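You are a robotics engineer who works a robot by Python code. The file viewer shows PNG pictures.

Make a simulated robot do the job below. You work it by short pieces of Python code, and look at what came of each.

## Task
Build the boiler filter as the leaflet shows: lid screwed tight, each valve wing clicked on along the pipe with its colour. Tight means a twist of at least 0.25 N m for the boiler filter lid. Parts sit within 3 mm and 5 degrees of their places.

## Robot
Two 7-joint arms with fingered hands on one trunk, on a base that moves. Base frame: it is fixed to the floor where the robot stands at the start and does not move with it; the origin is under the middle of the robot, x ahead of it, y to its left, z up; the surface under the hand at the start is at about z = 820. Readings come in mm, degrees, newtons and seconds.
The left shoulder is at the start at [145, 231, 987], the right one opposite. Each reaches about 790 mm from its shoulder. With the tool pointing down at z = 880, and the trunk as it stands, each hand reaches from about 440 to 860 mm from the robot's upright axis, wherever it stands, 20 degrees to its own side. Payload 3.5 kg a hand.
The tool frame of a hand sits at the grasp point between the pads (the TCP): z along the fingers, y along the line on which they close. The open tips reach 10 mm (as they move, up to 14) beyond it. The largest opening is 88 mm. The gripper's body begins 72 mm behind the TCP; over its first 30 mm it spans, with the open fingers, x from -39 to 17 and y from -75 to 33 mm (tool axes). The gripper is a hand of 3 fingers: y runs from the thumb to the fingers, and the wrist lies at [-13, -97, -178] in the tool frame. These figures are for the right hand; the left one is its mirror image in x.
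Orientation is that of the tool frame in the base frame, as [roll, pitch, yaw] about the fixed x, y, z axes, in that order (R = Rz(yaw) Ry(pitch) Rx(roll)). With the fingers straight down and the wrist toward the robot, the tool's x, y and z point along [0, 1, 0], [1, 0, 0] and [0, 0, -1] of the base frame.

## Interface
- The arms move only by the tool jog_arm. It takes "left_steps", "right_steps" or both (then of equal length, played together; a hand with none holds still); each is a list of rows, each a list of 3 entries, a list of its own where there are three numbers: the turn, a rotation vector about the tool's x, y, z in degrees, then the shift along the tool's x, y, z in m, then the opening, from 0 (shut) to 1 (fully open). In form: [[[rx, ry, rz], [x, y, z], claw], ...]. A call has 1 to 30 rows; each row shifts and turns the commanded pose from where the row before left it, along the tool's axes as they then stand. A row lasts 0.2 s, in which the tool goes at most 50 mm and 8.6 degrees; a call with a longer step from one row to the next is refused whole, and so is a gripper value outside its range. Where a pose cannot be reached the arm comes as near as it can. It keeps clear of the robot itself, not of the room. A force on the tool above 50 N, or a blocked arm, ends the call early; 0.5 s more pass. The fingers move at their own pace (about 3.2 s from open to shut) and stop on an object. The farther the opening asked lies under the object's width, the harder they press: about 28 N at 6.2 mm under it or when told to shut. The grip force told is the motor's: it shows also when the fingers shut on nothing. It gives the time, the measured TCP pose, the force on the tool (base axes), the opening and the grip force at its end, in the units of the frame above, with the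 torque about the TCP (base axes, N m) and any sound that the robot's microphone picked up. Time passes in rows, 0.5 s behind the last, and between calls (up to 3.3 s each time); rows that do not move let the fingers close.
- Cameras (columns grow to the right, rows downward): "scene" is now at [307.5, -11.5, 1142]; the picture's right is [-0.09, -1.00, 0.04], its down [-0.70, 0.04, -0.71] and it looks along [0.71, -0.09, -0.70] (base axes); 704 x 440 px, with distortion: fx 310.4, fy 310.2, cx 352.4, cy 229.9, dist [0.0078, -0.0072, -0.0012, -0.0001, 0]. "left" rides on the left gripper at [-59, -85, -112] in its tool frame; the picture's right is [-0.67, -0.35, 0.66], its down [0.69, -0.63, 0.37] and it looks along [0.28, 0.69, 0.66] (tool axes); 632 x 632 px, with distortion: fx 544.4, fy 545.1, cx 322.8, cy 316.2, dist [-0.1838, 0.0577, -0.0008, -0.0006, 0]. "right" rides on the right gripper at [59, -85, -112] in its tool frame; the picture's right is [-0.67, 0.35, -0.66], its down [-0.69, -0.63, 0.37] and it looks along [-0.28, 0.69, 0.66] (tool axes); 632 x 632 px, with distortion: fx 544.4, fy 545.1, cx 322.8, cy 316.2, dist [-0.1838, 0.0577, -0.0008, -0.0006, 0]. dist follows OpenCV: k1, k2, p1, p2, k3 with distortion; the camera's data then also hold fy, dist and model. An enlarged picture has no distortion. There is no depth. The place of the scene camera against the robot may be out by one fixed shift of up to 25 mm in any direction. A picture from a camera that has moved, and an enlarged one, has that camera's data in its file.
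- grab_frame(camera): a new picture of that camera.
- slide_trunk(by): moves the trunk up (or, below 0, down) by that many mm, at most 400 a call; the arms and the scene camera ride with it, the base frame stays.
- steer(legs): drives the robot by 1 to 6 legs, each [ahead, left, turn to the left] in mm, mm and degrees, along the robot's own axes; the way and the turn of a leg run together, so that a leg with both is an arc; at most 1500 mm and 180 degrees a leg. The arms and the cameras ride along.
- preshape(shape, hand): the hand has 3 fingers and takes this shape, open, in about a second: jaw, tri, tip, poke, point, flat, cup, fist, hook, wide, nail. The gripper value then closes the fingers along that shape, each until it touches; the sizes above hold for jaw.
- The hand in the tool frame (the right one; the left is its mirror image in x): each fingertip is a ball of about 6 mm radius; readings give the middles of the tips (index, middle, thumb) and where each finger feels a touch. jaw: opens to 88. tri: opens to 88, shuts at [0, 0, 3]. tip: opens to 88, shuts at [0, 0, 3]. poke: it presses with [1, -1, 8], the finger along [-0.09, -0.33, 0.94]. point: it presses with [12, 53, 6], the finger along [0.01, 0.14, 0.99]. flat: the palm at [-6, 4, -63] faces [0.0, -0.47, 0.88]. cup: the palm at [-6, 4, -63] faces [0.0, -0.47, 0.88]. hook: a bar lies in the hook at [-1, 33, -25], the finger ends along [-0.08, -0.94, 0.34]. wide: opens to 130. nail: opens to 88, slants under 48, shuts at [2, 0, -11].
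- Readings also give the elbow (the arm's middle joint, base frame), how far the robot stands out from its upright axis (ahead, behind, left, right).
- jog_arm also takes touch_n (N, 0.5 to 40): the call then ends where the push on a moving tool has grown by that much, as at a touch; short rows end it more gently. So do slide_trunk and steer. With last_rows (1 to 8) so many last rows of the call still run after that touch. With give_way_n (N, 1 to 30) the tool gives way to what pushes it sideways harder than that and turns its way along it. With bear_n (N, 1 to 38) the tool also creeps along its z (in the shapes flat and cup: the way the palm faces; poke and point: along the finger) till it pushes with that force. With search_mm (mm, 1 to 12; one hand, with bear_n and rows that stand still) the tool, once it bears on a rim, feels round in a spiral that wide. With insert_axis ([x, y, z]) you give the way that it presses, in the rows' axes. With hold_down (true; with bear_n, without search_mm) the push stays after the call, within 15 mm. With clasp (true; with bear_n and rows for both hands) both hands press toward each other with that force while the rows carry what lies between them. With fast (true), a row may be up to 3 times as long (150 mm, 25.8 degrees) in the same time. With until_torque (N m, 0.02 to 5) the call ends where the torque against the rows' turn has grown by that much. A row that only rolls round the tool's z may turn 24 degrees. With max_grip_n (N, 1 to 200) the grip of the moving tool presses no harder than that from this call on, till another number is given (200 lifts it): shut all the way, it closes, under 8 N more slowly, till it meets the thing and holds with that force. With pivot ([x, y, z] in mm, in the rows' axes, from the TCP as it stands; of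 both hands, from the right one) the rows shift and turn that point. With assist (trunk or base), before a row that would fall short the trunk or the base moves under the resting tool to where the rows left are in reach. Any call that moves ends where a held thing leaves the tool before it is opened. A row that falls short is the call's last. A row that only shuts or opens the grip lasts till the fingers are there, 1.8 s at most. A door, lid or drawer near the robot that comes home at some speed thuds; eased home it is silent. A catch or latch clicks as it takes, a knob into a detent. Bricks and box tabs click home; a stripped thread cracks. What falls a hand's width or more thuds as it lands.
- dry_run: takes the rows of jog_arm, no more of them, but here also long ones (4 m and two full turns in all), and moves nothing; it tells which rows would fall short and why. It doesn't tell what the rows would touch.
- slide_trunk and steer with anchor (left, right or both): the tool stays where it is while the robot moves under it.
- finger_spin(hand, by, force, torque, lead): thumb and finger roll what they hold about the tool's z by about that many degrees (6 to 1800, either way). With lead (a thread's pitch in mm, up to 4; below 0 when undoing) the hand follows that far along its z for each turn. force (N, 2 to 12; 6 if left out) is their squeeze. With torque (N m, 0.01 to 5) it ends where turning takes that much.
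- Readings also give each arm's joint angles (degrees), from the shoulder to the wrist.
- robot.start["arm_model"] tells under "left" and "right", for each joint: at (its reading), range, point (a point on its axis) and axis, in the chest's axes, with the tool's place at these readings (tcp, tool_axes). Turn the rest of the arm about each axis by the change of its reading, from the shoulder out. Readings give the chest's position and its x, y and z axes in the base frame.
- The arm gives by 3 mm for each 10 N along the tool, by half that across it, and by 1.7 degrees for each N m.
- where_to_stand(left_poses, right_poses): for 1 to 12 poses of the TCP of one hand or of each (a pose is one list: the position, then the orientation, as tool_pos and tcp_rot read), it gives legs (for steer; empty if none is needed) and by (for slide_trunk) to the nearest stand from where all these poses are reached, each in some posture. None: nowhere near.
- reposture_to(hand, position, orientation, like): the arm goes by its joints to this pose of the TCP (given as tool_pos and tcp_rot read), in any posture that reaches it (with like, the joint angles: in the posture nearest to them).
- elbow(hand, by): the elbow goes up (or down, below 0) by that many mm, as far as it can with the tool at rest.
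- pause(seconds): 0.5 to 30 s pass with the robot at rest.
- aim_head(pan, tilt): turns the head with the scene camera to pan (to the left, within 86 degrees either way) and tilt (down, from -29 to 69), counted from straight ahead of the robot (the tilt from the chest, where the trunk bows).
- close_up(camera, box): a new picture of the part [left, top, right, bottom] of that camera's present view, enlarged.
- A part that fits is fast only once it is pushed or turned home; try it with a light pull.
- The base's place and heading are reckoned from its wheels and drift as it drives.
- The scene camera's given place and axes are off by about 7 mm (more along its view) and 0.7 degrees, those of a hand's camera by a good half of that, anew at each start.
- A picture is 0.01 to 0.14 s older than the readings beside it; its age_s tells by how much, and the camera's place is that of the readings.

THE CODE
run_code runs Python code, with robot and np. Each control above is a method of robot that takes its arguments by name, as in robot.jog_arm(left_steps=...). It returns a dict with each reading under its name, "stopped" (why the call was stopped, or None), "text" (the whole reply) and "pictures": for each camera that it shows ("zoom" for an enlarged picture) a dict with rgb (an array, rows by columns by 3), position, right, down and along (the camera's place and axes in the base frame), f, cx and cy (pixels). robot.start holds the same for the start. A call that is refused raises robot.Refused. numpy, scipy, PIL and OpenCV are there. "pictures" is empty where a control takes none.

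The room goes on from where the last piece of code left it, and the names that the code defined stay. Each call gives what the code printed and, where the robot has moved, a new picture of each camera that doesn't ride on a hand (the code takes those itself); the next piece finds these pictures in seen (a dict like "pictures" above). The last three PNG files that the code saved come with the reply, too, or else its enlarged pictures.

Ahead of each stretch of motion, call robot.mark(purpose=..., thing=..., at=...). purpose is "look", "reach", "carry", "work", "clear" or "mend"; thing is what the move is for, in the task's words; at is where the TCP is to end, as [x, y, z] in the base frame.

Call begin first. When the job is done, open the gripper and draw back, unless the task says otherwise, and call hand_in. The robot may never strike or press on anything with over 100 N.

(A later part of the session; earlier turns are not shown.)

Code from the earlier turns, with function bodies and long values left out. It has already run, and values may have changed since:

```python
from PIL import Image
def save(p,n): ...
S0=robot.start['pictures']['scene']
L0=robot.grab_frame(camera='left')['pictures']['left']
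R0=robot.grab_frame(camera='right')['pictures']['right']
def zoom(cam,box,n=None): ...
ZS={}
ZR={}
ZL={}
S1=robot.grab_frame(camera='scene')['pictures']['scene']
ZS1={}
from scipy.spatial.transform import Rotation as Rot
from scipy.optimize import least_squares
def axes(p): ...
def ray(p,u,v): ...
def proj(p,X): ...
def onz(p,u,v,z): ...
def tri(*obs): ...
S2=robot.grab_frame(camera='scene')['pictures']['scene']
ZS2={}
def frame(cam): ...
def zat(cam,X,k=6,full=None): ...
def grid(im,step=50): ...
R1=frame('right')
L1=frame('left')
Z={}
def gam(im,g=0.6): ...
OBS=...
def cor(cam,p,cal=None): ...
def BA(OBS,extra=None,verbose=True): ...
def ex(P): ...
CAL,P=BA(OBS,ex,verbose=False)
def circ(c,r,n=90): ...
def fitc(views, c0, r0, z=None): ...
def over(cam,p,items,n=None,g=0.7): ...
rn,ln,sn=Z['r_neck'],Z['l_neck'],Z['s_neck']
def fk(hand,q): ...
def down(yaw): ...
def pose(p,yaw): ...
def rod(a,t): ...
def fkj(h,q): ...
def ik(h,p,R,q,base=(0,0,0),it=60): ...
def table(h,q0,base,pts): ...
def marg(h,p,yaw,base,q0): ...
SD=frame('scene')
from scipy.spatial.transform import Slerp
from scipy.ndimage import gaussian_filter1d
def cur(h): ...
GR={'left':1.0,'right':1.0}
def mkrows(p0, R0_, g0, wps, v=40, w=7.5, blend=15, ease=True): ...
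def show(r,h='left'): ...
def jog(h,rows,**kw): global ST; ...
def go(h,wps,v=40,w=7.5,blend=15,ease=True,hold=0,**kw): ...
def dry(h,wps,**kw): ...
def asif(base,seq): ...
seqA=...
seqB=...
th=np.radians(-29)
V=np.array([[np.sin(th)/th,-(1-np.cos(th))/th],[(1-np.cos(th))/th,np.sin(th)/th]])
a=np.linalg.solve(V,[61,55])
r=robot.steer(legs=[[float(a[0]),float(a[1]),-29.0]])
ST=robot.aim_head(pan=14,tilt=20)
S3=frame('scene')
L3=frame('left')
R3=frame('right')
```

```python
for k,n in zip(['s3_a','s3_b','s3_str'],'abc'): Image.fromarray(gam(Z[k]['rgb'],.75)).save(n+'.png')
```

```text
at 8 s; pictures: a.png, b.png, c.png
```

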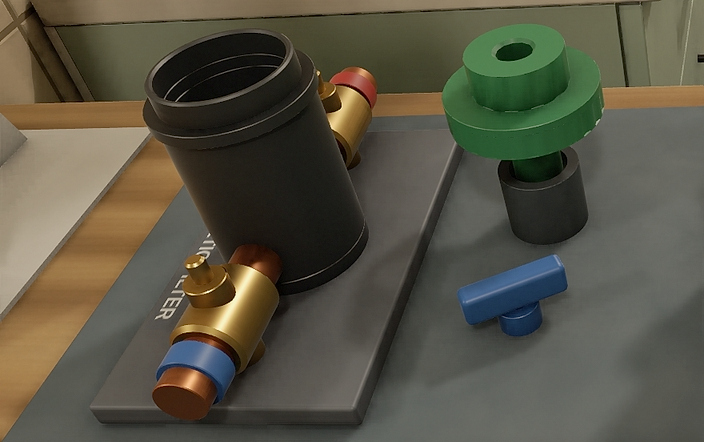

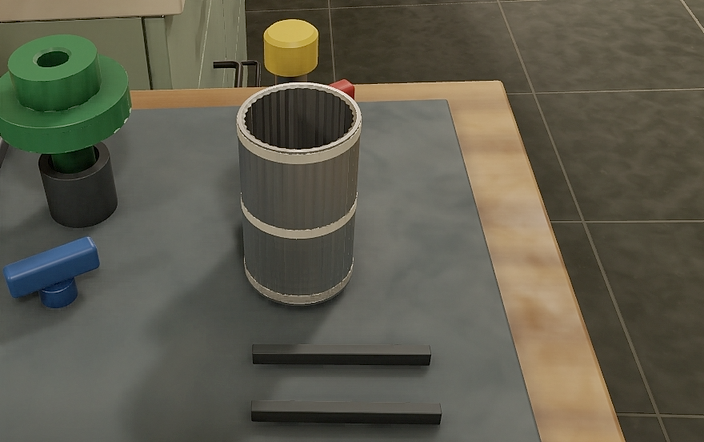

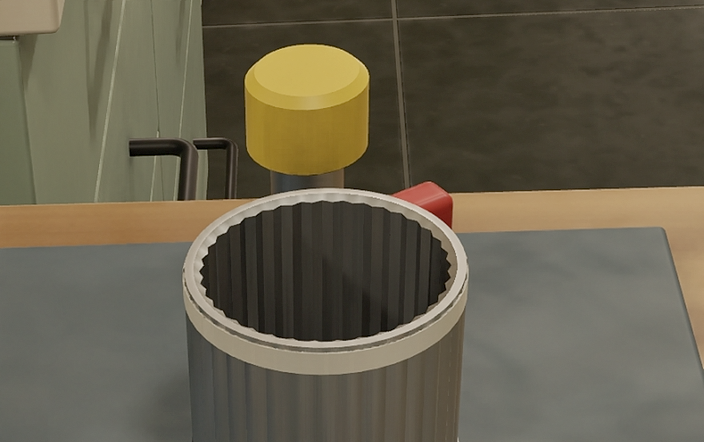

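```python
for D in (ZS,ZR,ZL,ZS1,ZS2):
    for p in D.values(): p['ep']=0
for k,p in Z.items():
    if '3_' not in k: p['ep']=0
for p in (S0,S1,S2,L0,R0,L1,R1,SD): p['ep']=0
HEAD=np.radians(-27.7)
CAL['drift']=np.zeros(6)
def cor(cam,p,cal=None):
    cal=cal or CAL;c=cal[cam]; A=axes(p);old=p.get('ep',1)==0
    pos=p['position']+c[:3]@A
    if cam=='scene': pos=pos+(c[6:9] if old else rod([0,0,1],HEAD)@c[6:9])
    A2=Rot.from_rotvec(np.radians(c[3:6])).as_matrix().T@A
    if old:
        d=cal['drift'];Rd=Rot.from_rotvec(np.radians(d[3:6])).as_matrix();o=np.array([0,0,900.]);pos=Rd@(pos-o)+o+d[:3];A2=A2@Rd.T
    q=dict(p);q['position']=pos;q['right'],q['down'],q['along']=A2; return q
def BA(OBS,extra=None,verbose=True):
    names=list(OBS)
    X0=[tri(*[(cor(c,p),u,v) for c,p,u,v in OBS[n]])[0] for n in names]
    x0=np.r_[CAL['scene'],CAL['left'],CAL['right'],CAL['drift'],np.ravel(X0)]
    def unpack(x): return {'scene':x[:9],'left':x[9:15],'right':x[15:21],'drift':x[21:27]},dict(zip(names,x[27:].reshape(-1,3)))
    def f(x):
        cal,P=unpack(x);res=[];cache={}
        for n in names:
            for c,p,u,v in OBS[n]:
                if id(p) not in cache: cache[id(p)]=cor(c,p,cal)
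                res+=list((proj(cache[id(p)],P[n])[0]-[u,v])/max(0.8,p['f']/1000))
        res+=list(cal['scene']/[4,4,6,.4,.4,.4,12,12,12])+list(cal['drift']/[3,3,.5,.1,.1,.7])
        for c in('left','right'): res+=list(cal[c]/[2,2,3,.25,.25,.25])
        if extra: res+=extra(P)
        return np.array(res)
    so=least_squares(f,x0,loss='soft_l1'); cal,P=unpack(so.x)
    sd=np.sqrt(np.diag(np.linalg.inv(so.jac.T@so.jac)))
    if verbose:
        for k in cal: print(k,cal[k])
        for i,n in enumerate(names): print(n,P[n],'sd',sd[27+3*i:30+3*i],[round(float(np.linalg.norm(proj(cor(c,p,cal),P[n])[0]-[u,v])),1) for c,p,u,v in OBS[n]])
    return cal,P
la,lb,ra,sa,sb,ss=[Z[k] for k in ['l3_a','l3_b','r3_a','s3_a','s3_b','s3_str']]
OBS['bstem']+=[('scene',sa,194,261)]
OBS['rstem']=[('right',rn,524,323),('left',lb,62,262)]
OBS['pl_nr']+=[('left',lb,485,512),('scene',sa,357,409)]
OBS['pl_fr']+=[('left',lb,177,163)]
OBS['pl_nl']+=[('scene',sa,91,407)]
OBS['lidhole']+=[('left',lb,245,94),('scene',sa,514,50),('scene',sb,52,57)]
OBS['yellow']+=[('left',la,346,335),('right',ra,75,101),('scene',ss,307,70)]
OBS['mat_fr']+=[('left',la,450,145),('right',ra,461,483),('scene',ss,663,227)]
OBS['tab_fr']+=[('left',la,467,31),('right',ra,589,532),('scene',sb,501,81)]
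OBS['bar1']+=[('scene',sb,441,408)]
OBS['bar2']+=[('scene',sb,431,350)]
CAL,P=BA(OBS,ex)
STRV=[('right',Z['r_str'],[(289,135),(385,38),(566,215),(470,330),(360,280),(500,88)]),('scene',Z['s_str'],[(272,82),(345,44),(476,118),(400,155),(320,134)]),('scene',ss,[(184,268),(325,188),(468,268),(325,350)]),('left',la,[(437,480),(620,337),(500,380),(570,580),(480,553)])]
print('str top',fitc(STRV,[648,-170,925],26),fitc(STRV[2:],[648,-170,925],26))
NECKV=[('right',rn,[(198,75),(255,25),(482,222),(420,272),(300,225),(380,75)]),('left',ln,[(111,375),(190,440),(437,215),(360,156),(300,411),(200,224)]),('scene',sn,[(236,210),(459,200),(350,157),(350,252)])]
print('neck',fitc(NECKV,[746,49,949],28))
```

```text
scene [-24.03  38.42  14.79  -0.09  -0.42   0.73  12.   -10.09  39.42]
left [-0.5   0.72  0.51 -0.46 -0.07  0.32]
right [-0.31  0.79  0.42  0.16 -0.46 -0.14]
drift [-2.1  -0.99  1.9   0.24 -0.18  0.31]
bstem [679.71  81.42 900.77] sd [3.63 2.73 3.85] [6.6, 1.4, 0.5, 1.2, 1.1, 0.4]
pl_nr [629.63  34.44 843.23] sd [3.28 2.46 4.4 ] [1.0, 1.0, 0.7, 1.0, 3.7, 1.8, 3.2]
pl_fr [818.35 -31.74 843.01] sd [5.19 2.66 4.41] [1.2, 0.4, 0.5, 1.1, 2.5, 1.5, 4.1]
pl_nl [672.77 147.71 842.83] sd [3.78 3.2  4.42] [9.2, 2.2, 3.7, 2.6, 0.8]
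lidhole [733.36 -66.05 932.2 ] sd [4.03 2.3  3.64] [4.3, 0.6, 1.0, 0.8, 0.6, 0.2, 0.6]
yellow [ 692.55 -178.6   939.52] sd [3.6  2.45 3.5 ] [2.7, 1.3, 0.8, 0.6, 7.6, 5.4]
bar1 [ 533.88 -183.8   840.73] sd [2.63 2.33 4.6 ] [0.6, 0.9, 2.4]
bar2 [ 563.43 -194.57  840.71] sd [2.84 2.42 4.6 ] [0.3, 1.2, 2.3]
mat_fr [ 749.41 -304.45  830.19] sd [4.6  3.76 4.56] [1.1, 1.2, 1.9, 1.8, 2.3, 5.8]
tab_fr [ 764.14 -351.88  823.71] sd [4.83 4.22 4.64] [0.4, 0.5, 1.6, 3.6, 1.8, 0.9]
mat_fl [905.9  107.54 830.14] sd [6.49 3.45 4.57] [2.6, 1.9]
foot [920.78 156.15 830.82] sd [7.3  3.76 5.13] [1.2, 0.7, 2.0, 1.0, 2.8]
mat_nl [510.17 252.47 830.07] sd [2.76 3.98 4.57] [2.1, 0.7, 2.7, 0.3]
leaf_tr [ 879.23  169.59 1092.45] sd [7.37 3.65 2.99] [0.4, 1.1, 0.7]
rstem [802.88  31.37 907.17] sd [5.8  2.96 5.29] [0.1, 0.0]
str top (array([ 641.21, -162.42,  928.4 ,   26.93]), 3.25) (array([ 639.51, -161.3 ,  929.65,   26.95]), 1.94)
neck (array([745.59,  56.52, 949.45,  27.86]), 2.42)
at 8 s; pictures: none, as the robot has not moved
```

```python
DP=[3,3,.5,.1,.1,.7]
def BA(OBS,extra=None,verbose=True):
    names=list(OBS)
    X0=[tri(*[(cor(c,p),u,v) for c,p,u,v in OBS[n]])[0] for n in names]
    x0=np.r_[CAL['scene'],CAL['left'],CAL['right'],CAL['drift'],np.ravel(X0)]
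    def unpack(x): return {'scene':x[:9],'left':x[9:15],'right':x[15:21],'drift':x[21:27]},dict(zip(names,x[27:].reshape(-1,3)))
    def f(x):
        cal,P=unpack(x);res=[];cache={}
        for n in names:
            for c,p,u,v in OBS[n]:
                if id(p) not in cache: cache[id(p)]=cor(c,p,cal)
                res+=list((proj(cache[id(p)],P[n])[0]-[u,v])/max(0.8,p['f']/700))
        res+=list(cal['scene']/[4,4,6,.4,.4,.4,12,12,12])+list(cal['drift']/DP)
        for c in('left','right'): res+=list(cal[c]/[2,2,3,.25,.25,.25])
        if extra: res+=extra(P)
        return np.array(res)
    so=least_squares(f,x0); cal,P=unpack(so.x)
    sd=np.sqrt(np.diag(np.linalg.inv(so.jac.T@so.jac)))
    print('chi2',2*so.cost,'dof',len(so.fun)-len(x0))
    for k in cal: print(k,cal[k])
    if verbose:
        for i,n in enumerate(names): print(n,P[n],'sd',sd[27+3*i:30+3*i],[round(float(np.linalg.norm(proj(cor(c,p,cal),P[n])[0]-[u,v])),1) for c,p,u,v in OBS[n]])
    return cal,P
print({k:v for k,v in S3.items() if k!='rgb'});print({k:v for k,v in sa.items() if k!='rgb'});print({k:v for k,v in la.items() if k!='rgb'});print(ST['text'])
for HEAD in [0,np.radians(-27.7)]:
  for DP in ([3,3,.5,.1,.1,.7],[30,30,.5,.1,.1,5]):
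    CAL={k:v*0 for k,v in CAL.items()};print(HEAD,DP);BA(OBS,ex,False)
```

```text
{'position': array([ 345.9,  -62.4, 1147.8]), 'right': array([-0.25, -0.96, -0.09]), 'down': array([-0.62,  0.23, -0.75]), 'along': array([ 0.74, -0.13, -0.66]), 'f': 310.4, 'cx': 352.4, 'cy': 229.9, 'fy': 310.2, 'dist': array([ 0.01, -0.01, -0.  , -0.  ,  0.  ]), 'model': 'radial', 'age_s': 0.022}
{'position': array([ 345.9,  -62.4, 1147.8]), 'right': array([-0.25, -0.96, -0.09]), 'down': array([-0.62,  0.23, -0.75]), 'along': array([ 0.74, -0.13, -0.66]), 'f': 978.9, 'cx': 642.8, 'cy': 236.0, 'age_s': 0.022}
{'position': array([ 532. ,  -28.2, 1220.5]), 'right': array([-0.62, -0.43, -0.65]), 'down': array([-0.24,  0.9 , -0.36]), 'along': array([ 0.74, -0.07, -0.66]), 'f': 1416.7, 'cx': -324.4, 'cy': 674.9, 'age_s': 0.038}
t: 7.8
left_tool_pos: [635.5, -14.7, 1108.3]
left_tcp_rot: [-179.8, -0.1, 62.4]
left_force: [0.0, 0.2, -0.2]
left_wrist_torque: [-0.01, 0.0, -0.02]
left_opening: 87.7
left_grip_force: 0.0
left_shape: jaw
left_fingertips: [[-5.1, 49.1, 2.4], [8.9, 50.0, 2.8], [-0.4, -49.1, 0.8]]
left_joint angles: [132.5, 76.5, -57.8, 100.0, 137.3, -128.8, 100.2]
left_elbow: [550.3, 280.2, 1124.9]
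right_tool_pos: [357.1, -306.7, 1154.7]
right_tcp_rot: [-179.8, 0.1, 62.3]
right_force: [0.9, -0.4, -0.4]
right_wrist_torque: [-0.02, 0.01, 0.0]
right_opening: 87.8
right_grip_force: 0.0
right_shape: jaw
right_fingertips: [[5.1, 48.6, 2.7], [-9.3, 49.9, 3.6], [0.5, -50.0, 0.1]]
right_joint angles: [154.4, 79.4, -66.7, 108.0, -125.7, 138.6, -167.1]
right_elbow: [107.1, -453.7, 1176.3]
trunk travel left (down, up): [-73.0, 381.0]
robot x, y, heading: [60.8, 55.3, -27.7]
stands out: [605.0, 251.0, 499.0, 495.0]
chest position: [135.5, 14.3, 976.5]
chest axes: [[0.8208, -0.4307, -0.3752], [0.4646, 0.8855, -0.0001], [0.3323, -0.1743, 0.927]]
head pan, tilt: [14.0, 19.9]
0 [3, 3, 0.5, 0.1, 0.1, 0.7]
chi2 80.94305988834986 dof 105
scene [ 1.15 -0.74  0.96  0.    0.07  0.84  1.63 19.82  1.25]
left [-1.52  2.77  3.03  0.05  0.    0.23]
right [-1.38 -3.1   0.04  0.04 -0.16 -0.15]
drift [-1.9  -2.55  0.12  0.08 -0.03  0.29]
0 [30, 30, 0.5, 0.1, 0.1, 5]
chi2 79.39456544016308 dof 105
scene [ 1.37 -1.31  0.83  0.01  0.06  0.84  1.52 19.92  0.76]
left [-1.42  2.56  3.02  0.04 -0.02  0.22]
right [-1.41 -3.16  0.16  0.04 -0.14 -0.14]
drift [-2.09 -3.27  0.12  0.09 -0.03  0.34]
-0.4834562028024293 [3, 3, 0.5, 0.1, 0.1, 0.7]
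chi2 279.39561142237835 dof 105
scene [-13.85  16.27   9.62  -0.09  -0.64   0.7    1.86  -2.18  19.4 ]
left [-0.21  0.68  0.92 -0.43 -0.19  0.33]
right [-0.09  0.72  0.43  0.19 -0.41 -0.09]
drift [-1.32 -1.3   0.99  0.19 -0.21  0.32]
-0.4834562028024293 [30, 30, 0.5, 0.1, 0.1, 5]
chi2 278.68106485974874 dof 105
scene [-13.88  16.4    9.56  -0.08  -0.64   0.7    2.37  -2.34  19.47]
left [-0.09  0.4   1.03 -0.43 -0.2   0.32]
right [-0.1   0.6   0.7   0.2  -0.4  -0.08]
drift [-1.49 -1.87  0.99  0.2  -0.21  0.35]
at 8 s; pictures: none, as the robot has not moved
```

```python
HEAD=0;DP=[3,3,.5,.1,.1,.7]
CAL,P=BA(OBS,ex)
print('str top',fitc(STRV,[648,-170,925],26),fitc(STRV[2:],[648,-170,925],26))
print('neck',fitc(NECKV,[746,49,949],28))
```

```text
chi2 80.94305988834986 dof 105
scene [ 1.15 -0.74  0.96  0.    0.07  0.84  1.63 19.82  1.25]
left [-1.52  2.77  3.03  0.05  0.    0.23]
right [-1.38 -3.1   0.04  0.04 -0.16 -0.15]
drift [-1.9  -2.55  0.12  0.08 -0.03  0.29]
bstem [680.88  79.31 900.63] sd [3.02 1.85 3.  ] [1.4, 0.6, 0.5, 0.3, 0.4, 0.1]
pl_nr [632.53  33.3  843.22] sd [2.72 1.66 3.33] [3.7, 1.7, 1.2, 0.7, 2.6, 1.6, 1.7]
pl_fr [818.31 -33.67 843.09] sd [4.15 1.76 3.34] [1.1, 1.3, 0.8, 1.3, 0.6, 0.9, 0.9]
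pl_nl [674.31 144.38 843.01] sd [3.05 2.21 3.34] [4.8, 2.1, 1.8, 2.6, 0.7]
lidhole [736.46 -67.19 930.54] sd [3.42 1.56 2.88] [2.8, 1.5, 0.7, 0.4, 0.8, 0.8, 0.4]
yellow [ 694.78 -179.27  939.03] sd [3.08 1.66 2.73] [1.6, 0.6, 0.9, 1.0, 0.7, 1.4]
bar1 [ 536.89 -184.57  838.93] sd [2.3  1.72 3.7 ] [0.9, 0.6, 1.3]
bar2 [ 566.43 -195.54  838.92] sd [2.53 1.8  3.7 ] [0.8, 0.6, 1.0]
mat_fr [ 750.71 -305.67  831.12] sd [3.81 2.49 3.43] [1.3, 0.6, 1.0, 0.9, 2.6, 0.2]
tab_fr [ 765.34 -353.24  824.6 ] sd [3.94 2.75 3.45] [0.3, 0.3, 0.9, 2.0, 3.9, 1.5]
mat_fl [903.75 103.57 831.06] sd [5.09 2.36 3.44] [1.2, 1.0]
foot [921.39 151.6  829.6 ] sd [6.03 2.65 4.05] [0.7, 1.0, 0.7, 0.5, 1.7]
mat_nl [513.77 248.68 831.02] sd [2.11 2.74 3.44] [0.3, 0.5, 0.1, 0.5]
leaf_tr [ 882.74  167.72 1088.15] sd [6.33 2.54 2.52] [0.2, 0.9, 0.4]
rstem [808.15  30.46 903.11] sd [5.17 2.12 4.61] [1.0, 0.3]
str top (array([ 643.65, -163.02,  927.26,   26.92]), 3.17) (array([ 642.06, -162.06,  928.08,   26.98]), 1.28)
neck (array([746.45,  55.14, 947.93,  27.7 ]), 1.37)
at 8 s; pictures: none, as the robot has not moved
```

```python
def tcp_for(c,R,off): return np.array(c,float)-R.apply(off)
Rg=down(-75);pg=tcp_for([642.5,-162.5,955],Rg,[1,0,0])
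robot.mark(purpose='reach',thing='boiler filter strainer',at=[float(pg[0]),float(pg[1]),921])
go('left',[(pg+[0,8,50],down(-72),0.86),(pg,Rg,0.84)],blend=25)
L4=frame('left');S4=frame('scene')
over('left',L4,[circ([642.5,-162.5,927.5],27),P['yellow']],'a.png')
Z['s4']=zoom('scene',[335,120,475,220],'b.png')
Z['l4']=zoom('left',[300,220,632,552],'c.png')
```

```text
t 11.0 stopped: None
  tool_pos [640.4, -162.2, 957.1];  tcp_rot [179.8, -0.3, 15.2];  force [-1.1, -0.2, 0.6];  wrist_torque [0.03, -0.04, -0.02];  opening 72.7;  grip_force 0.0;  fingertips [[-5.0, 42.9, 3.1], [9.5, 43.5, 2.8], [-0.3, -44.1, 1.5]];  joint angles [100.6, 52.3, -39.1, 93.7, 113.3, -102.7, 46.0];
  >> left joints allow a turn about the tool's z of: [70.0, -130.0]
at 11 s; pictures: scene, a.png, b.png, c.png
```

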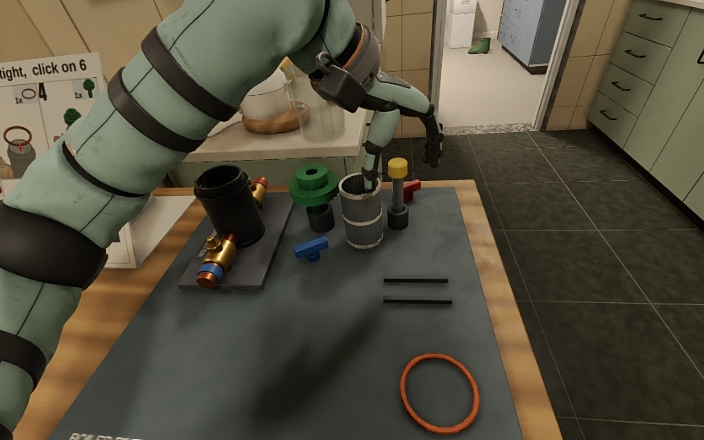

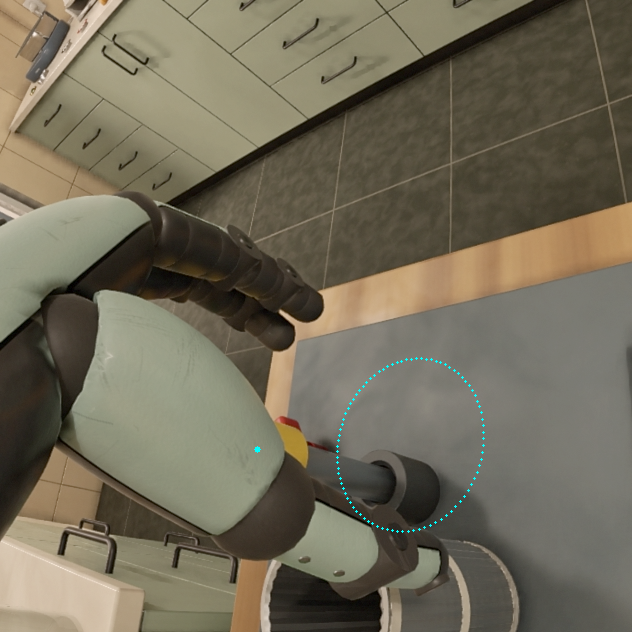

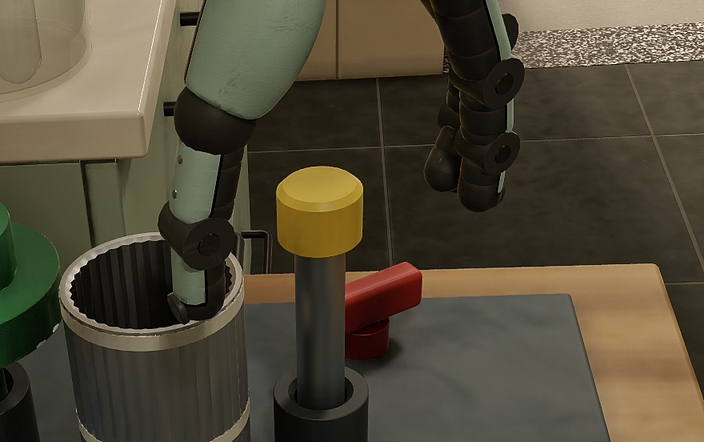

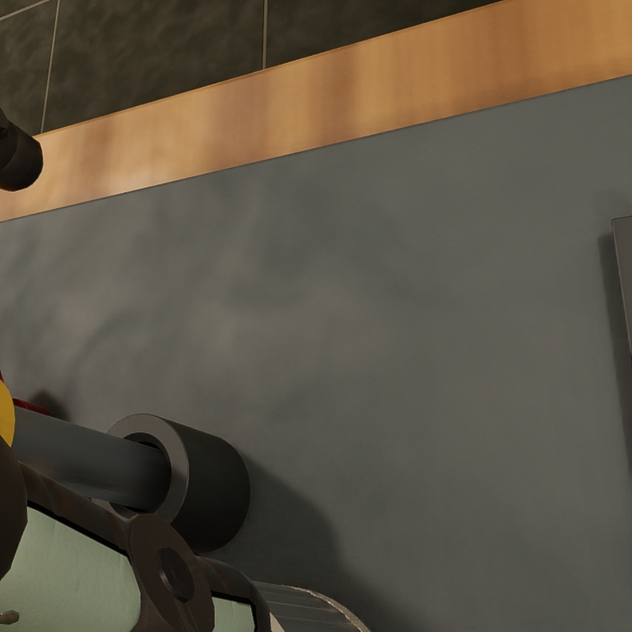

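```python
Z['s4_str']=zoom('scene',[300,160,440,255],'a.png')
Z['l4_str']=zoom('left',[250,420,530,632],'b.png')
R4=frame('right');save(R4,'c.png')
```

```text
at 11 s; pictures: a.png, b.png, c.png
```

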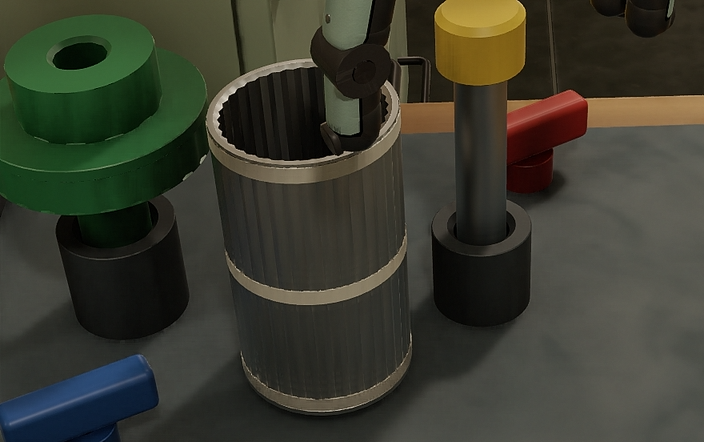

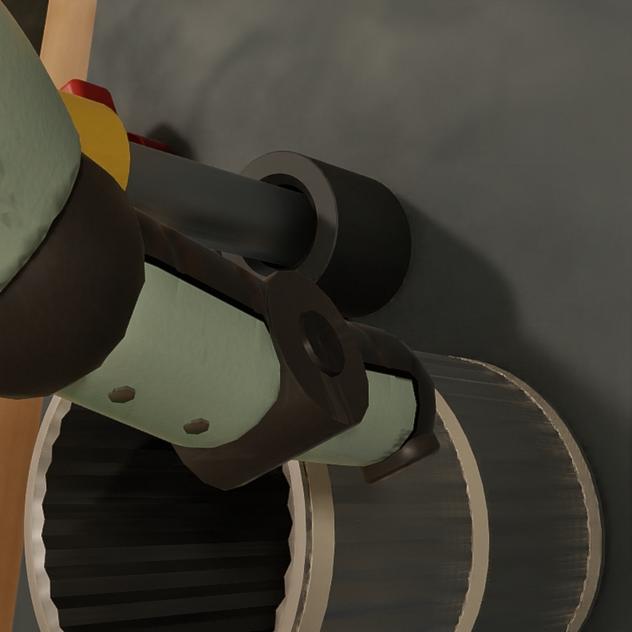

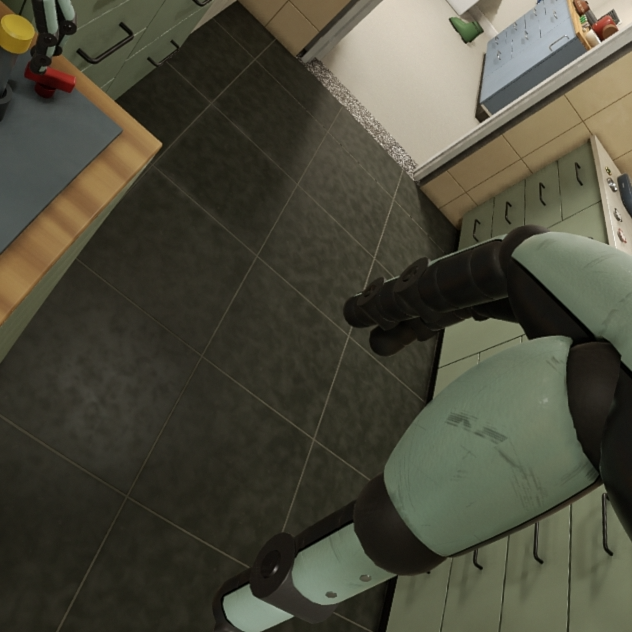

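```python
OBS['mat_fr']+=[('left',L4,298,339)]
OBS['yellow']+=[('scene',Z['s4'],320,185)]
CAL,P=BA(OBS,ex)
V4=[('scene',Z['s4_str'],[(206,120),(300,59),(400,110),(300,166),(240,156)]),('left',Z['l4_str'],[(24,520),(45,410),(50,628),(307,520),(292,615)])]
print(fitc(V4,[670,-120,927],27),fitc(V4[:1],[670,-120,927],27,z=927.5))
print(fitc([('scene',Z['s4_str'],[(245,380),(325,416),(411,355),(380,400)]),('left',Z['l4_str'],[(606,545),(580,455),(520,385),(583,625)])],[670,-120,830],27))
print(proj(cor('scene',Z['s4_str']),P['lidhole']))
def tips(h='left'):
    p,R=cur(h);return p+R.apply(np.array(ST[h+'_fingertips']))
print(tips())
def ball(c,p,r=6):
    q=axes(p);t=np.linspace(0,6.283,24);d=c-p['position'];d/=np.linalg.norm(d);a=np.cross(d,q[1]);a/=np.linalg.norm(a);b=np.cross(d,a)
    return c+r*(np.outer(np.cos(t),a)+np.outer(np.sin(t),b))
over('scene',Z['s4'],[ball(t,Z['s4']) for t in tips()],'a.png')
over('left',L4,[ball(t,L4) for t in tips()],'b.png')
Z['r4']=zoom('right',[0,0,120,120]);over('right',Z['r4'],[ball(t,R4) for t in tips()],'c.png');
```

```text
chi2 85.43640962795934 dof 109
scene [ 2.51 -3.67 -0.14  0.05  0.11  0.84  1.86 19.99 -1.42]
left [-0.6   1.33  3.45  0.15 -0.02  0.21]
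right [-0.95 -3.17  0.8   0.04 -0.05 -0.13]
drift [-2.33 -3.36  0.1   0.08 -0.01  0.29]
bstem [680.97  76.86 901.6 ] sd [1.62 1.1  2.46] [1.2, 0.7, 0.4, 0.2, 0.4, 0.1]
pl_nr [632.72  30.94 844.37] sd [1.31 1.01 2.58] [3.6, 1.7, 1.3, 0.7, 2.7, 1.5, 1.7]
pl_fr [818.09 -35.97 844.23] sd [2.14 1.32 2.58] [1.2, 1.4, 0.8, 1.3, 0.9, 0.8, 1.2]
pl_nl [674.5  141.7  844.14] sd [1.58 1.21 2.59] [4.8, 1.9, 1.8, 2.7, 0.7]
lidhole [735.91 -69.23 931.77] sd [1.82 1.21 2.4 ] [3.1, 1.4, 0.7, 0.4, 0.8, 0.8, 0.5]
yellow [ 694.42 -180.93  940.17] sd [1.51 1.41 2.24] [1.8, 0.7, 0.8, 1.0, 0.8, 1.3, 0.5]
bar1 [ 537.07 -186.09  840.46] sd [1.36 1.49 3.07] [0.9, 0.8, 1.4]
bar2 [ 566.52 -197.05  840.45] sd [1.52 1.57 3.07] [0.9, 0.7, 1.1]
mat_fr [ 750.78 -307.37  832.38] sd [1.74 2.06 2.53] [1.4, 0.6, 0.9, 1.9, 2.1, 0.3, 0.8]
tab_fr [ 764.95 -354.64  826.1 ] sd [2.02 2.31 2.6 ] [0.3, 0.2, 0.9, 2.0, 4.0, 1.4]
mat_fl [903.37 100.84 832.3 ] sd [2.68 1.51 2.54] [1.2, 1.0]
foot [920.99 148.74 830.83] sd [4.27 1.63 3.41] [0.7, 1.0, 0.7, 0.5, 1.6]
mat_nl [514.51 245.7  832.24] sd [1.24 1.46 2.54] [0.5, 0.7, 0.1, 0.7]
leaf_tr [ 881.78  164.91 1088.72] sd [5.27 1.65 2.46] [0.3, 1.0, 0.4]
rstem [806.79  27.75 905.08] sd [3.82 1.48 4.17] [0.9, 0.3]
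(array([ 687.19, -125.31,  925.42,   27.17]), 2.1) (array([ 684.71, -124.11,  927.5 ,   27.3 ]), 0.54)
(array([ 687.93, -123.44,  829.79,   27.5 ]), 1.79)
[[79.31 52.26]]
[[ 646.84 -204.92  954.12]
 [ 660.99 -201.69  954.5 ]
 [ 628.56 -119.72  955.44]]
at 11 s; pictures: a.png, b.png, c.png
```

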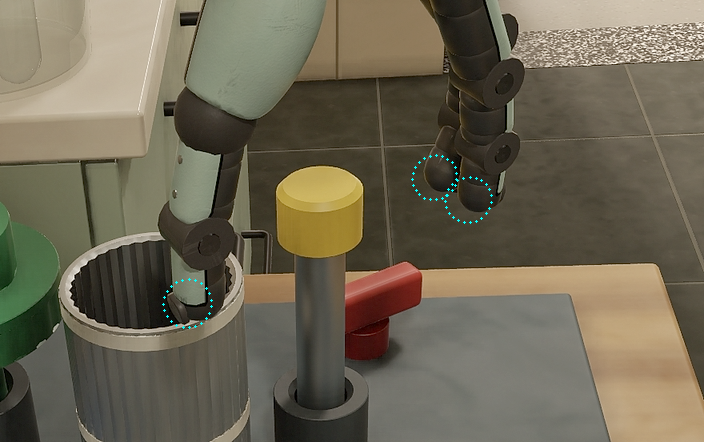

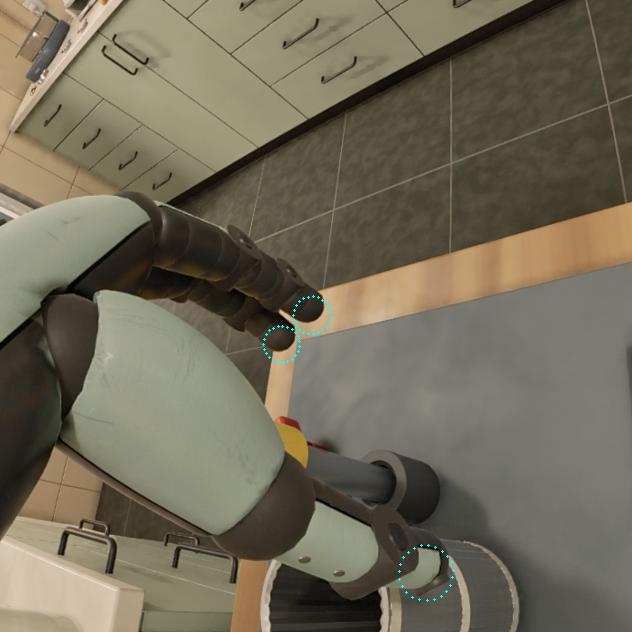

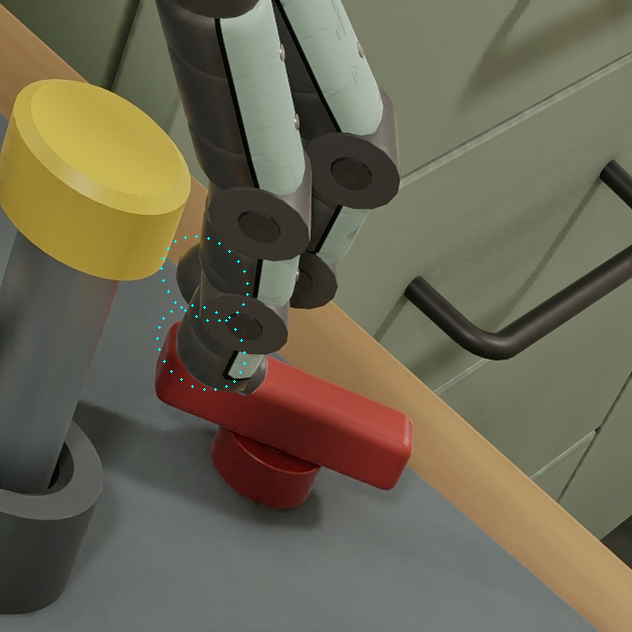

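```python
Rg=down(-24);pg=tcp_for([687,-124.5,946],Rg,[1,0,0])
robot.mark(purpose='reach',thing='boiler filter strainer',at=[float(pg[0]),float(pg[1]),921])
go('left',[([655,-150,968],down(-58),None),(pg+[0,0,18],Rg,None),(pg,Rg,0.84)],blend=8)
L5=frame('left')
over('left',L5,[circ([687,-124.5,926.5],27)],'a.png')
Z['s5']=zoom('scene',[300,140,420,215],'b.png')
Z['l5']=zoom('left',[270,310,510,550],'c.png')
```

```text
t 13.5 stopped: None
  tool_pos [686.5, -125.6, 946.4];  tcp_rot [-179.6, 0.3, 65.6];  force [0.6, 0.7, 0.4];  wrist_torque [-0.01, 0.01, 0.0];  opening 73.0;  grip_force 0.1;  fingertips [[-5.0, 42.9, 3.1], [9.5, 43.5, 2.8], [-0.3, -44.1, 1.5]];  joint angles [110.5, 59.3, -57.5, 98.4, 104.9, -113.0, 101.3];
  >> left joints allow a turn about the tool's z of: [110.0, -80.0]
at 13 s; pictures: scene, a.png, b.png, c.png
```

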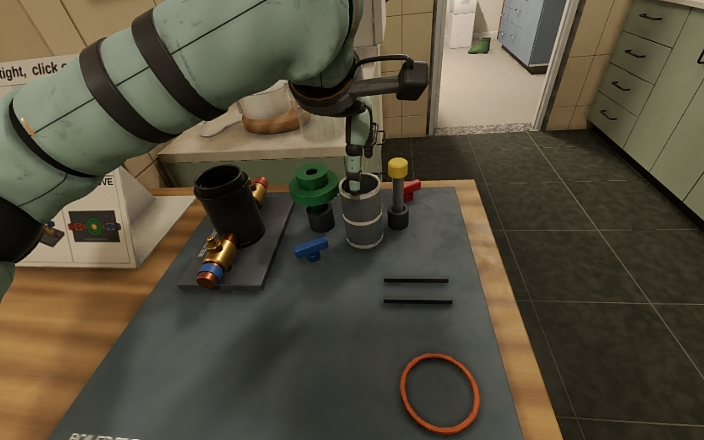

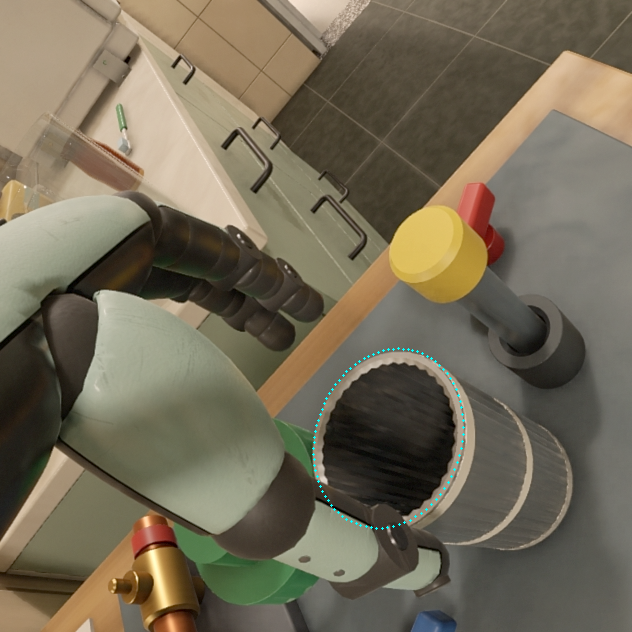

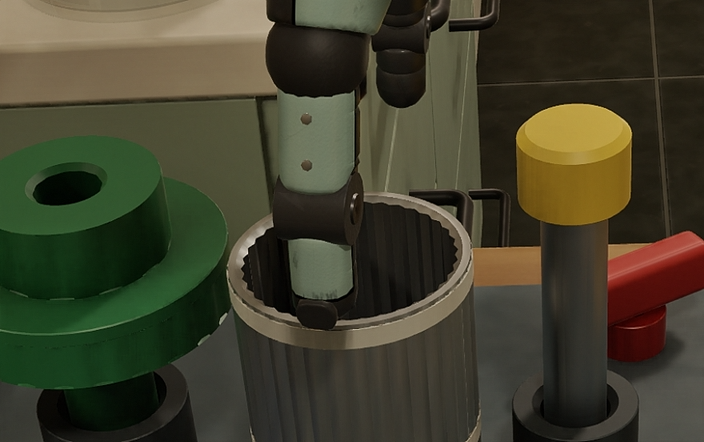

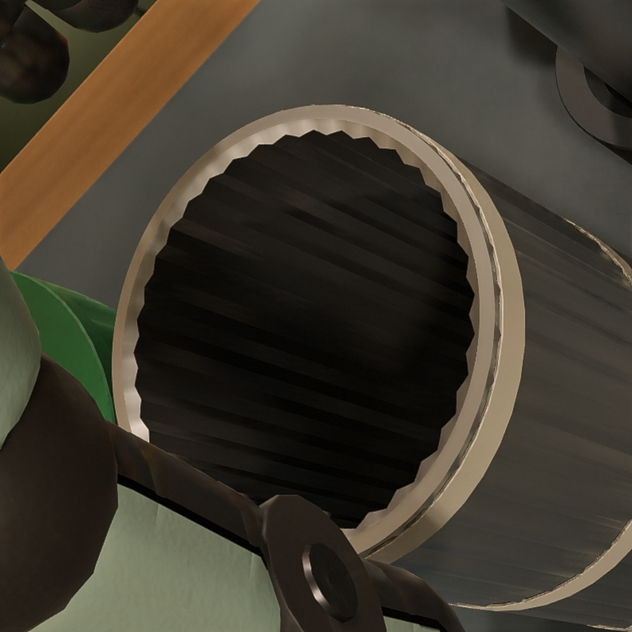

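```python
Z['l5_mag']=zoom('left',[375,175,595,395],'a.png')
Z['l5_rs']=zoom('left',[95,505,222,632],'b.png')
V5=[('scene',Z['s4_str'],[(206,120),(300,59),(400,110),(300,166),(240,156)]),('left',Z['l5'],[(112,370),(330,104),(497,300),(180,181),(440,150),(445,472),(380,545)])]
print(fitc(V5,[687,-124,927],27),fitc(V5+V4[1:],[687,-124,927],27))
pg=tcp_for([687,-124.3,921],Rg,[1,0,0])
go('left',[(pg,Rg,0.76)],v=15,touch_n=8)
if not ST['stopped']:
    jog('left',[[[0,0,0],[0,0,0],0.4]],max_grip_n=12)
L6=frame('left');save(L6,'c.png')
```

```text
(array([ 685.69, -123.75,  927.05,   27.06]), 1.96) (array([ 684.93, -124.1 ,  928.02,   26.73]), 3.01)
t 14.9 stopped: None
  tool_pos [685.4, -124.3, 919.8];  tcp_rot [179.9, 0.1, 66.3];  force [0.3, -0.7, 0.7];  wrist_torque [0.0, 0.03, -0.01];  opening 67.3;  grip_force 0.0;  fingertips [[-4.9, 38.8, 3.5], [9.5, 40.1, 3.1], [-0.2, -40.1, 2.7]];  joint angles [107.5, 59.3, -58.3, 100.8, 101.0, -110.8, 102.7];
  >> left joints allow a turn about the tool's z of: [120.0, -80.0]
t 16.2 stopped: None
  tool_pos [685.3, -124.2, 920.2];  tcp_rot [179.9, 0.1, 66.3];  force [-0.1, -0.5, -0.1];  wrist_torque [-0.05, 0.0, 0.01];  opening 45.4;  grip_force 11.9;  fingertips [[-4.7, 27.6, 3.2], [10.0, 29.4, 3.1], [-0.1, -31.0, 3.3]];  joint angles [107.6, 59.3, -58.3, 100.8, 101.1, -110.8, 102.7];
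  >> left_mean force: [-0.04, -0.14, 0.11]
  >> left_touch: [[-3.9, 24.8, 3.0], [8.7, 24.5, 3.0], [-0.3, -26.6, 3.3]]
  >> right_mean force: [-0.17, -0.11, 0.1]
  >> left joints allow a turn about the tool's z of: [120.0, -80.0]
at 16 s; pictures: scene, a.png, b.png, c.png
```

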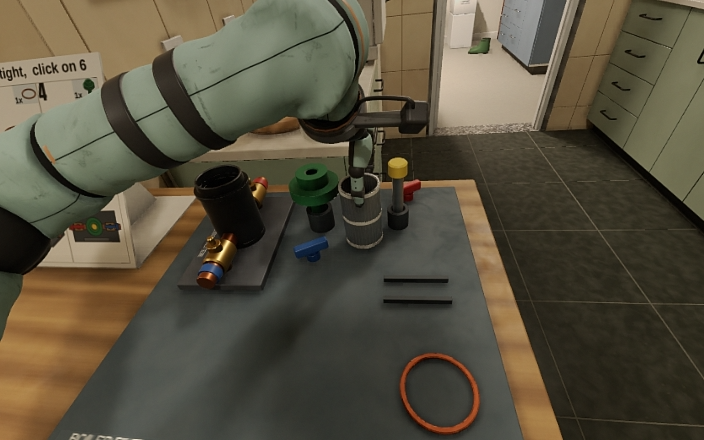

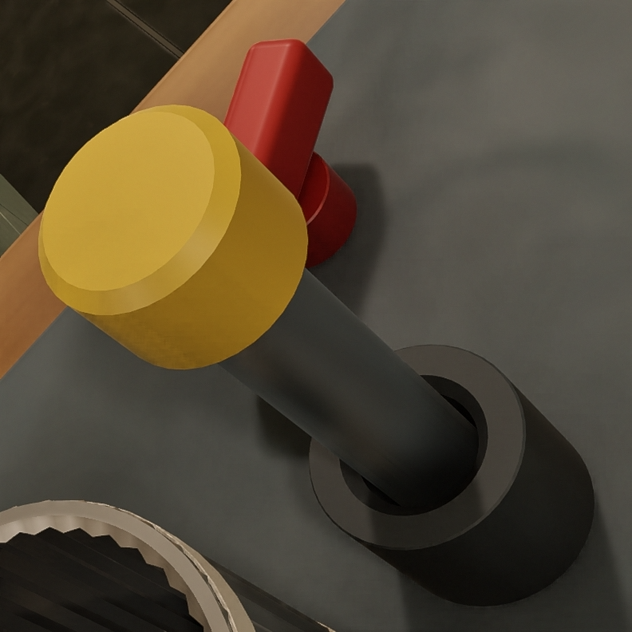

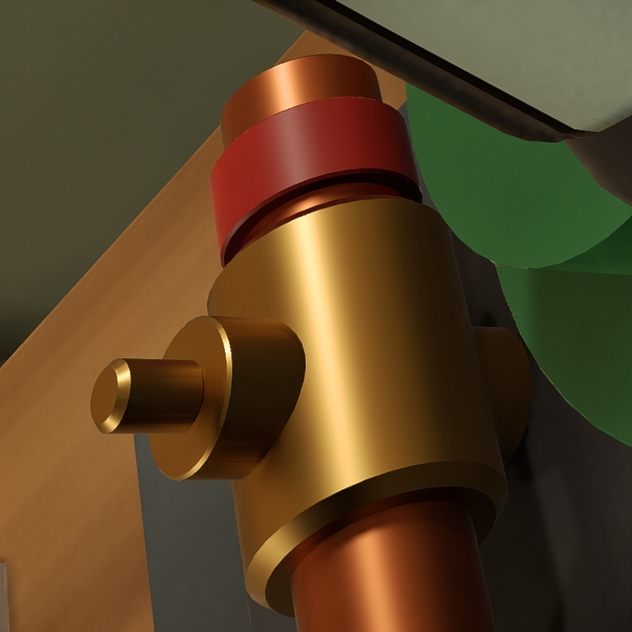

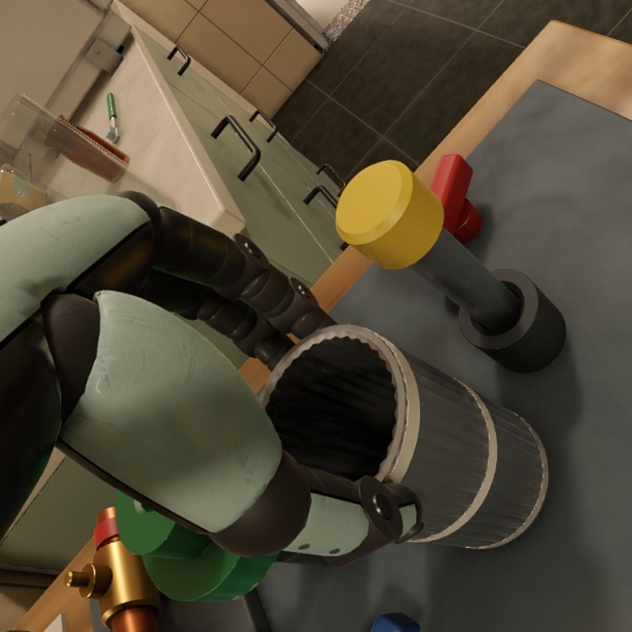

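```python
OBS['yellow']+=[('left',Z['l5_mag'],128,200),('left',L6,369,198)]
OBS['rstem']+=[('left',Z['l5_rs'],104,396)]
OBS['mat_fr']+=[('left',L5,554,110),('left',L6,539,79)]
def ex(P): return [(P['pl_nr'][2]-P['pl_fr'][2])/.3,(P['pl_nl'][2]-P['pl_fr'][2])/.3,(P['mat_fr'][2]-P['mat_fl'][2])/.3,(P['mat_nl'][2]-P['mat_fl'][2])/.3,(P['bar1'][2]-P['bar2'][2])/.3,(P['tab_fr'][2]-820)/5,(P['bstem'][2]-P['rstem'][2])/.3]
CAL,P=BA(OBS,ex)
NK=fitc(NECKV,[746,49,949],28)[0];print(NK,(P['bstem']+P['rstem'])/2)
Rb=down(-58);pb=tcp_for([NK[0],NK[1],1050],Rb,[1.8,-.6,0])
robot.mark(purpose='carry',thing='boiler filter strainer',at=[float(pb[0]),float(pb[1]),958])
p,R=cur('left')
go('left',[(p+[0,0,115],R,None),(p+[15,45,142],down(-33),None),(pb+[-5,-15,12],down(-56),None),(pb,Rb,None)],v=35,blend=14)
L7=frame('left');S7=frame('scene')
over('left',L7,[circ(NK[:3],NK[3])],'a.png')
Z['s7']=zoom('scene',[120,100,310,220],'b.png')
```

```text
chi2 120.37318491982354 dof 120
scene [ 2.84 -2.81  0.01  0.14 -0.02  0.8   1.66 19.72 -1.33]
left [-0.1   1.29  2.34  0.04 -0.25  0.09]
right [-0.81 -2.97  0.96  0.1  -0.03 -0.13]
drift [-2.82 -3.64  0.09  0.07 -0.03  0.33]
bstem [681.45  77.61 900.96] sd [0.91 0.98 1.79] [1.8, 0.3, 0.9, 0.4, 0.7, 0.1]
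pl_nr [632.99  31.54 843.54] sd [0.82 0.91 1.89] [3.3, 1.8, 1.8, 0.7, 2.5, 2.2, 2.2]
pl_fr [819.75 -35.05 843.38] sd [1.3  1.05 1.89] [1.1, 1.2, 0.8, 1.4, 1.8, 1.2, 1.3]
pl_nl [674.89 142.73 843.27] sd [1.03 1.08 1.9 ] [4.9, 2.4, 1.7, 3.0, 0.8]
lidhole [736.96 -68.77 931.08] sd [1.22 0.94 1.88] [3.4, 1.5, 0.7, 0.5, 1.1, 0.7, 0.3]
yellow [ 696.1  -181.15  938.99] sd [0.98 0.89 1.77] [1.7, 0.8, 0.6, 2.7, 0.4, 1.8, 0.7, 5.2, 1.8]
bar1 [ 537.75 -186.37  839.23] sd [1.27 1.15 2.61] [0.8, 0.9, 1.6]
bar2 [ 567.34 -197.32  839.22] sd [1.41 1.19 2.61] [0.8, 0.8, 1.2]
mat_fr [ 752.8  -307.71  831.  ] sd [1.14 1.2  1.94] [1.3, 0.7, 1.0, 1.3, 2.2, 0.6, 1.5, 0.9, 1.5]
tab_fr [ 767.51 -355.5   824.53] sd [1.58 1.44 2.07] [0.3, 0.1, 0.9, 1.4, 3.4, 1.3]
mat_fl [906.1  102.53 830.96] sd [1.93 1.34 1.95] [1.3, 1.2]
foot [923.67 150.88 829.53] sd [3.56 1.42 2.79] [0.8, 1.0, 0.8, 0.6, 1.8]
mat_nl [513.86 246.63 830.95] sd [1.04 1.23 1.96] [0.3, 0.5, 0.6, 0.6]
leaf_tr [ 884.73  166.78 1088.83] sd [4.64 1.48 2.15] [0.3, 1.2, 0.6]
rstem [812.71  29.66 901.  ] sd [1.04 1.11 1.79] [2.8, 2.8, 6.0]
[747.32  53.53 948.26  27.77] [747.08  53.63 900.98]
t 19.4 stopped: None
  tool_pos [748.3, 49.6, 1050.8];  tcp_rot [-179.9, -0.2, 31.8];  force [-0.1, -0.8, -0.8];  wrist_torque [0.01, 0.0, 0.02];  opening 45.3;  grip_force 12.5;  fingertips [[-3.8, 27.3, 3.5], [8.1, 29.0, 3.3], [-1.1, -31.2, 2.7]];  joint angles [101.6, 78.6, -31.8, 81.7, 132.0, -115.7, 39.1];
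  >> left_touch: [[-3.2, 24.4, 2.6], [9.1, 25.5, 3.3], [-0.5, -27.4, 2.9]]
  >> left joints allow a turn about the tool's z of: [40.0, -120.0]
at 19 s; pictures: scene, a.png, b.png
```

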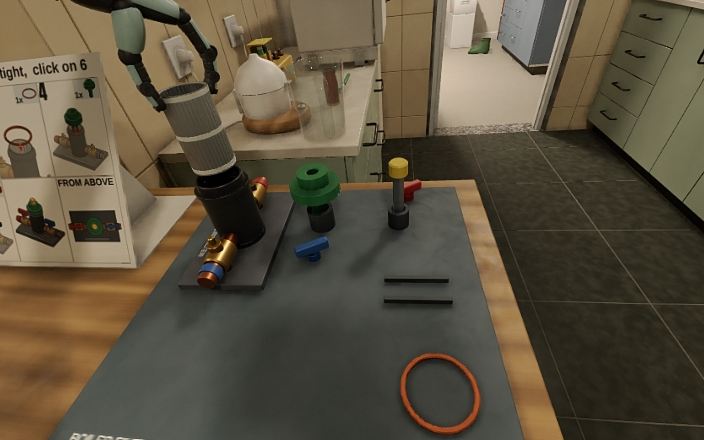

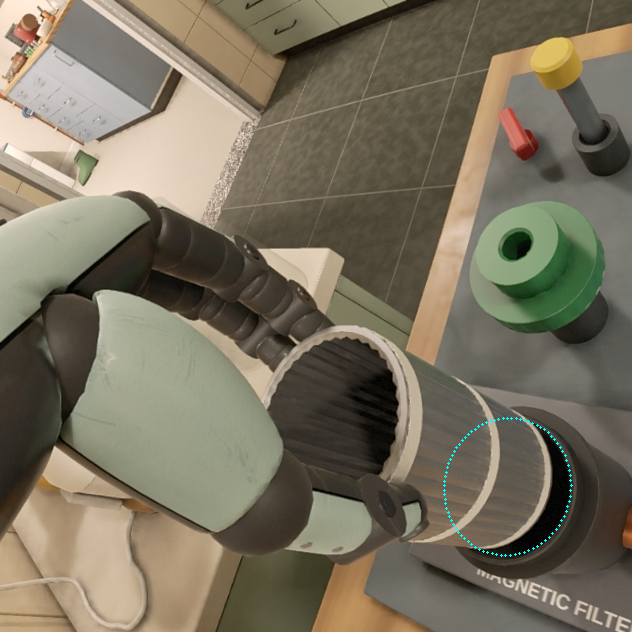

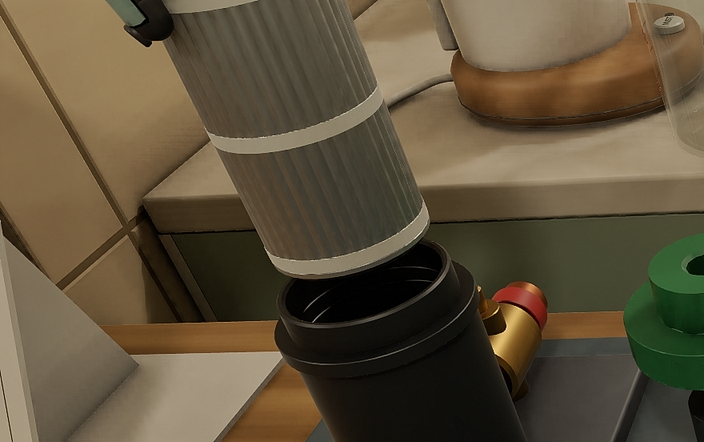

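```python
Z['l7']=zoom('left',[440,390,632,582]);Z['s7b']=zoom('scene',[162,143,280,217])
Z['l7_b']=zoom('left',[470,25,632,190]);Z['l7_lid']=zoom('left',[460,190,620,350])
Image.fromarray(gam(Z['l7']['rgb'],.55)).save('a.png');Image.fromarray(gam(Z['s7b']['rgb'],.55)).save('b.png')
Image.fromarray(np.hstack([Z['l7_b']['rgb'],Z['l7_lid']['rgb']])).save('c.png')
```

```text
at 19 s; pictures: a.png, b.png, c.png
```

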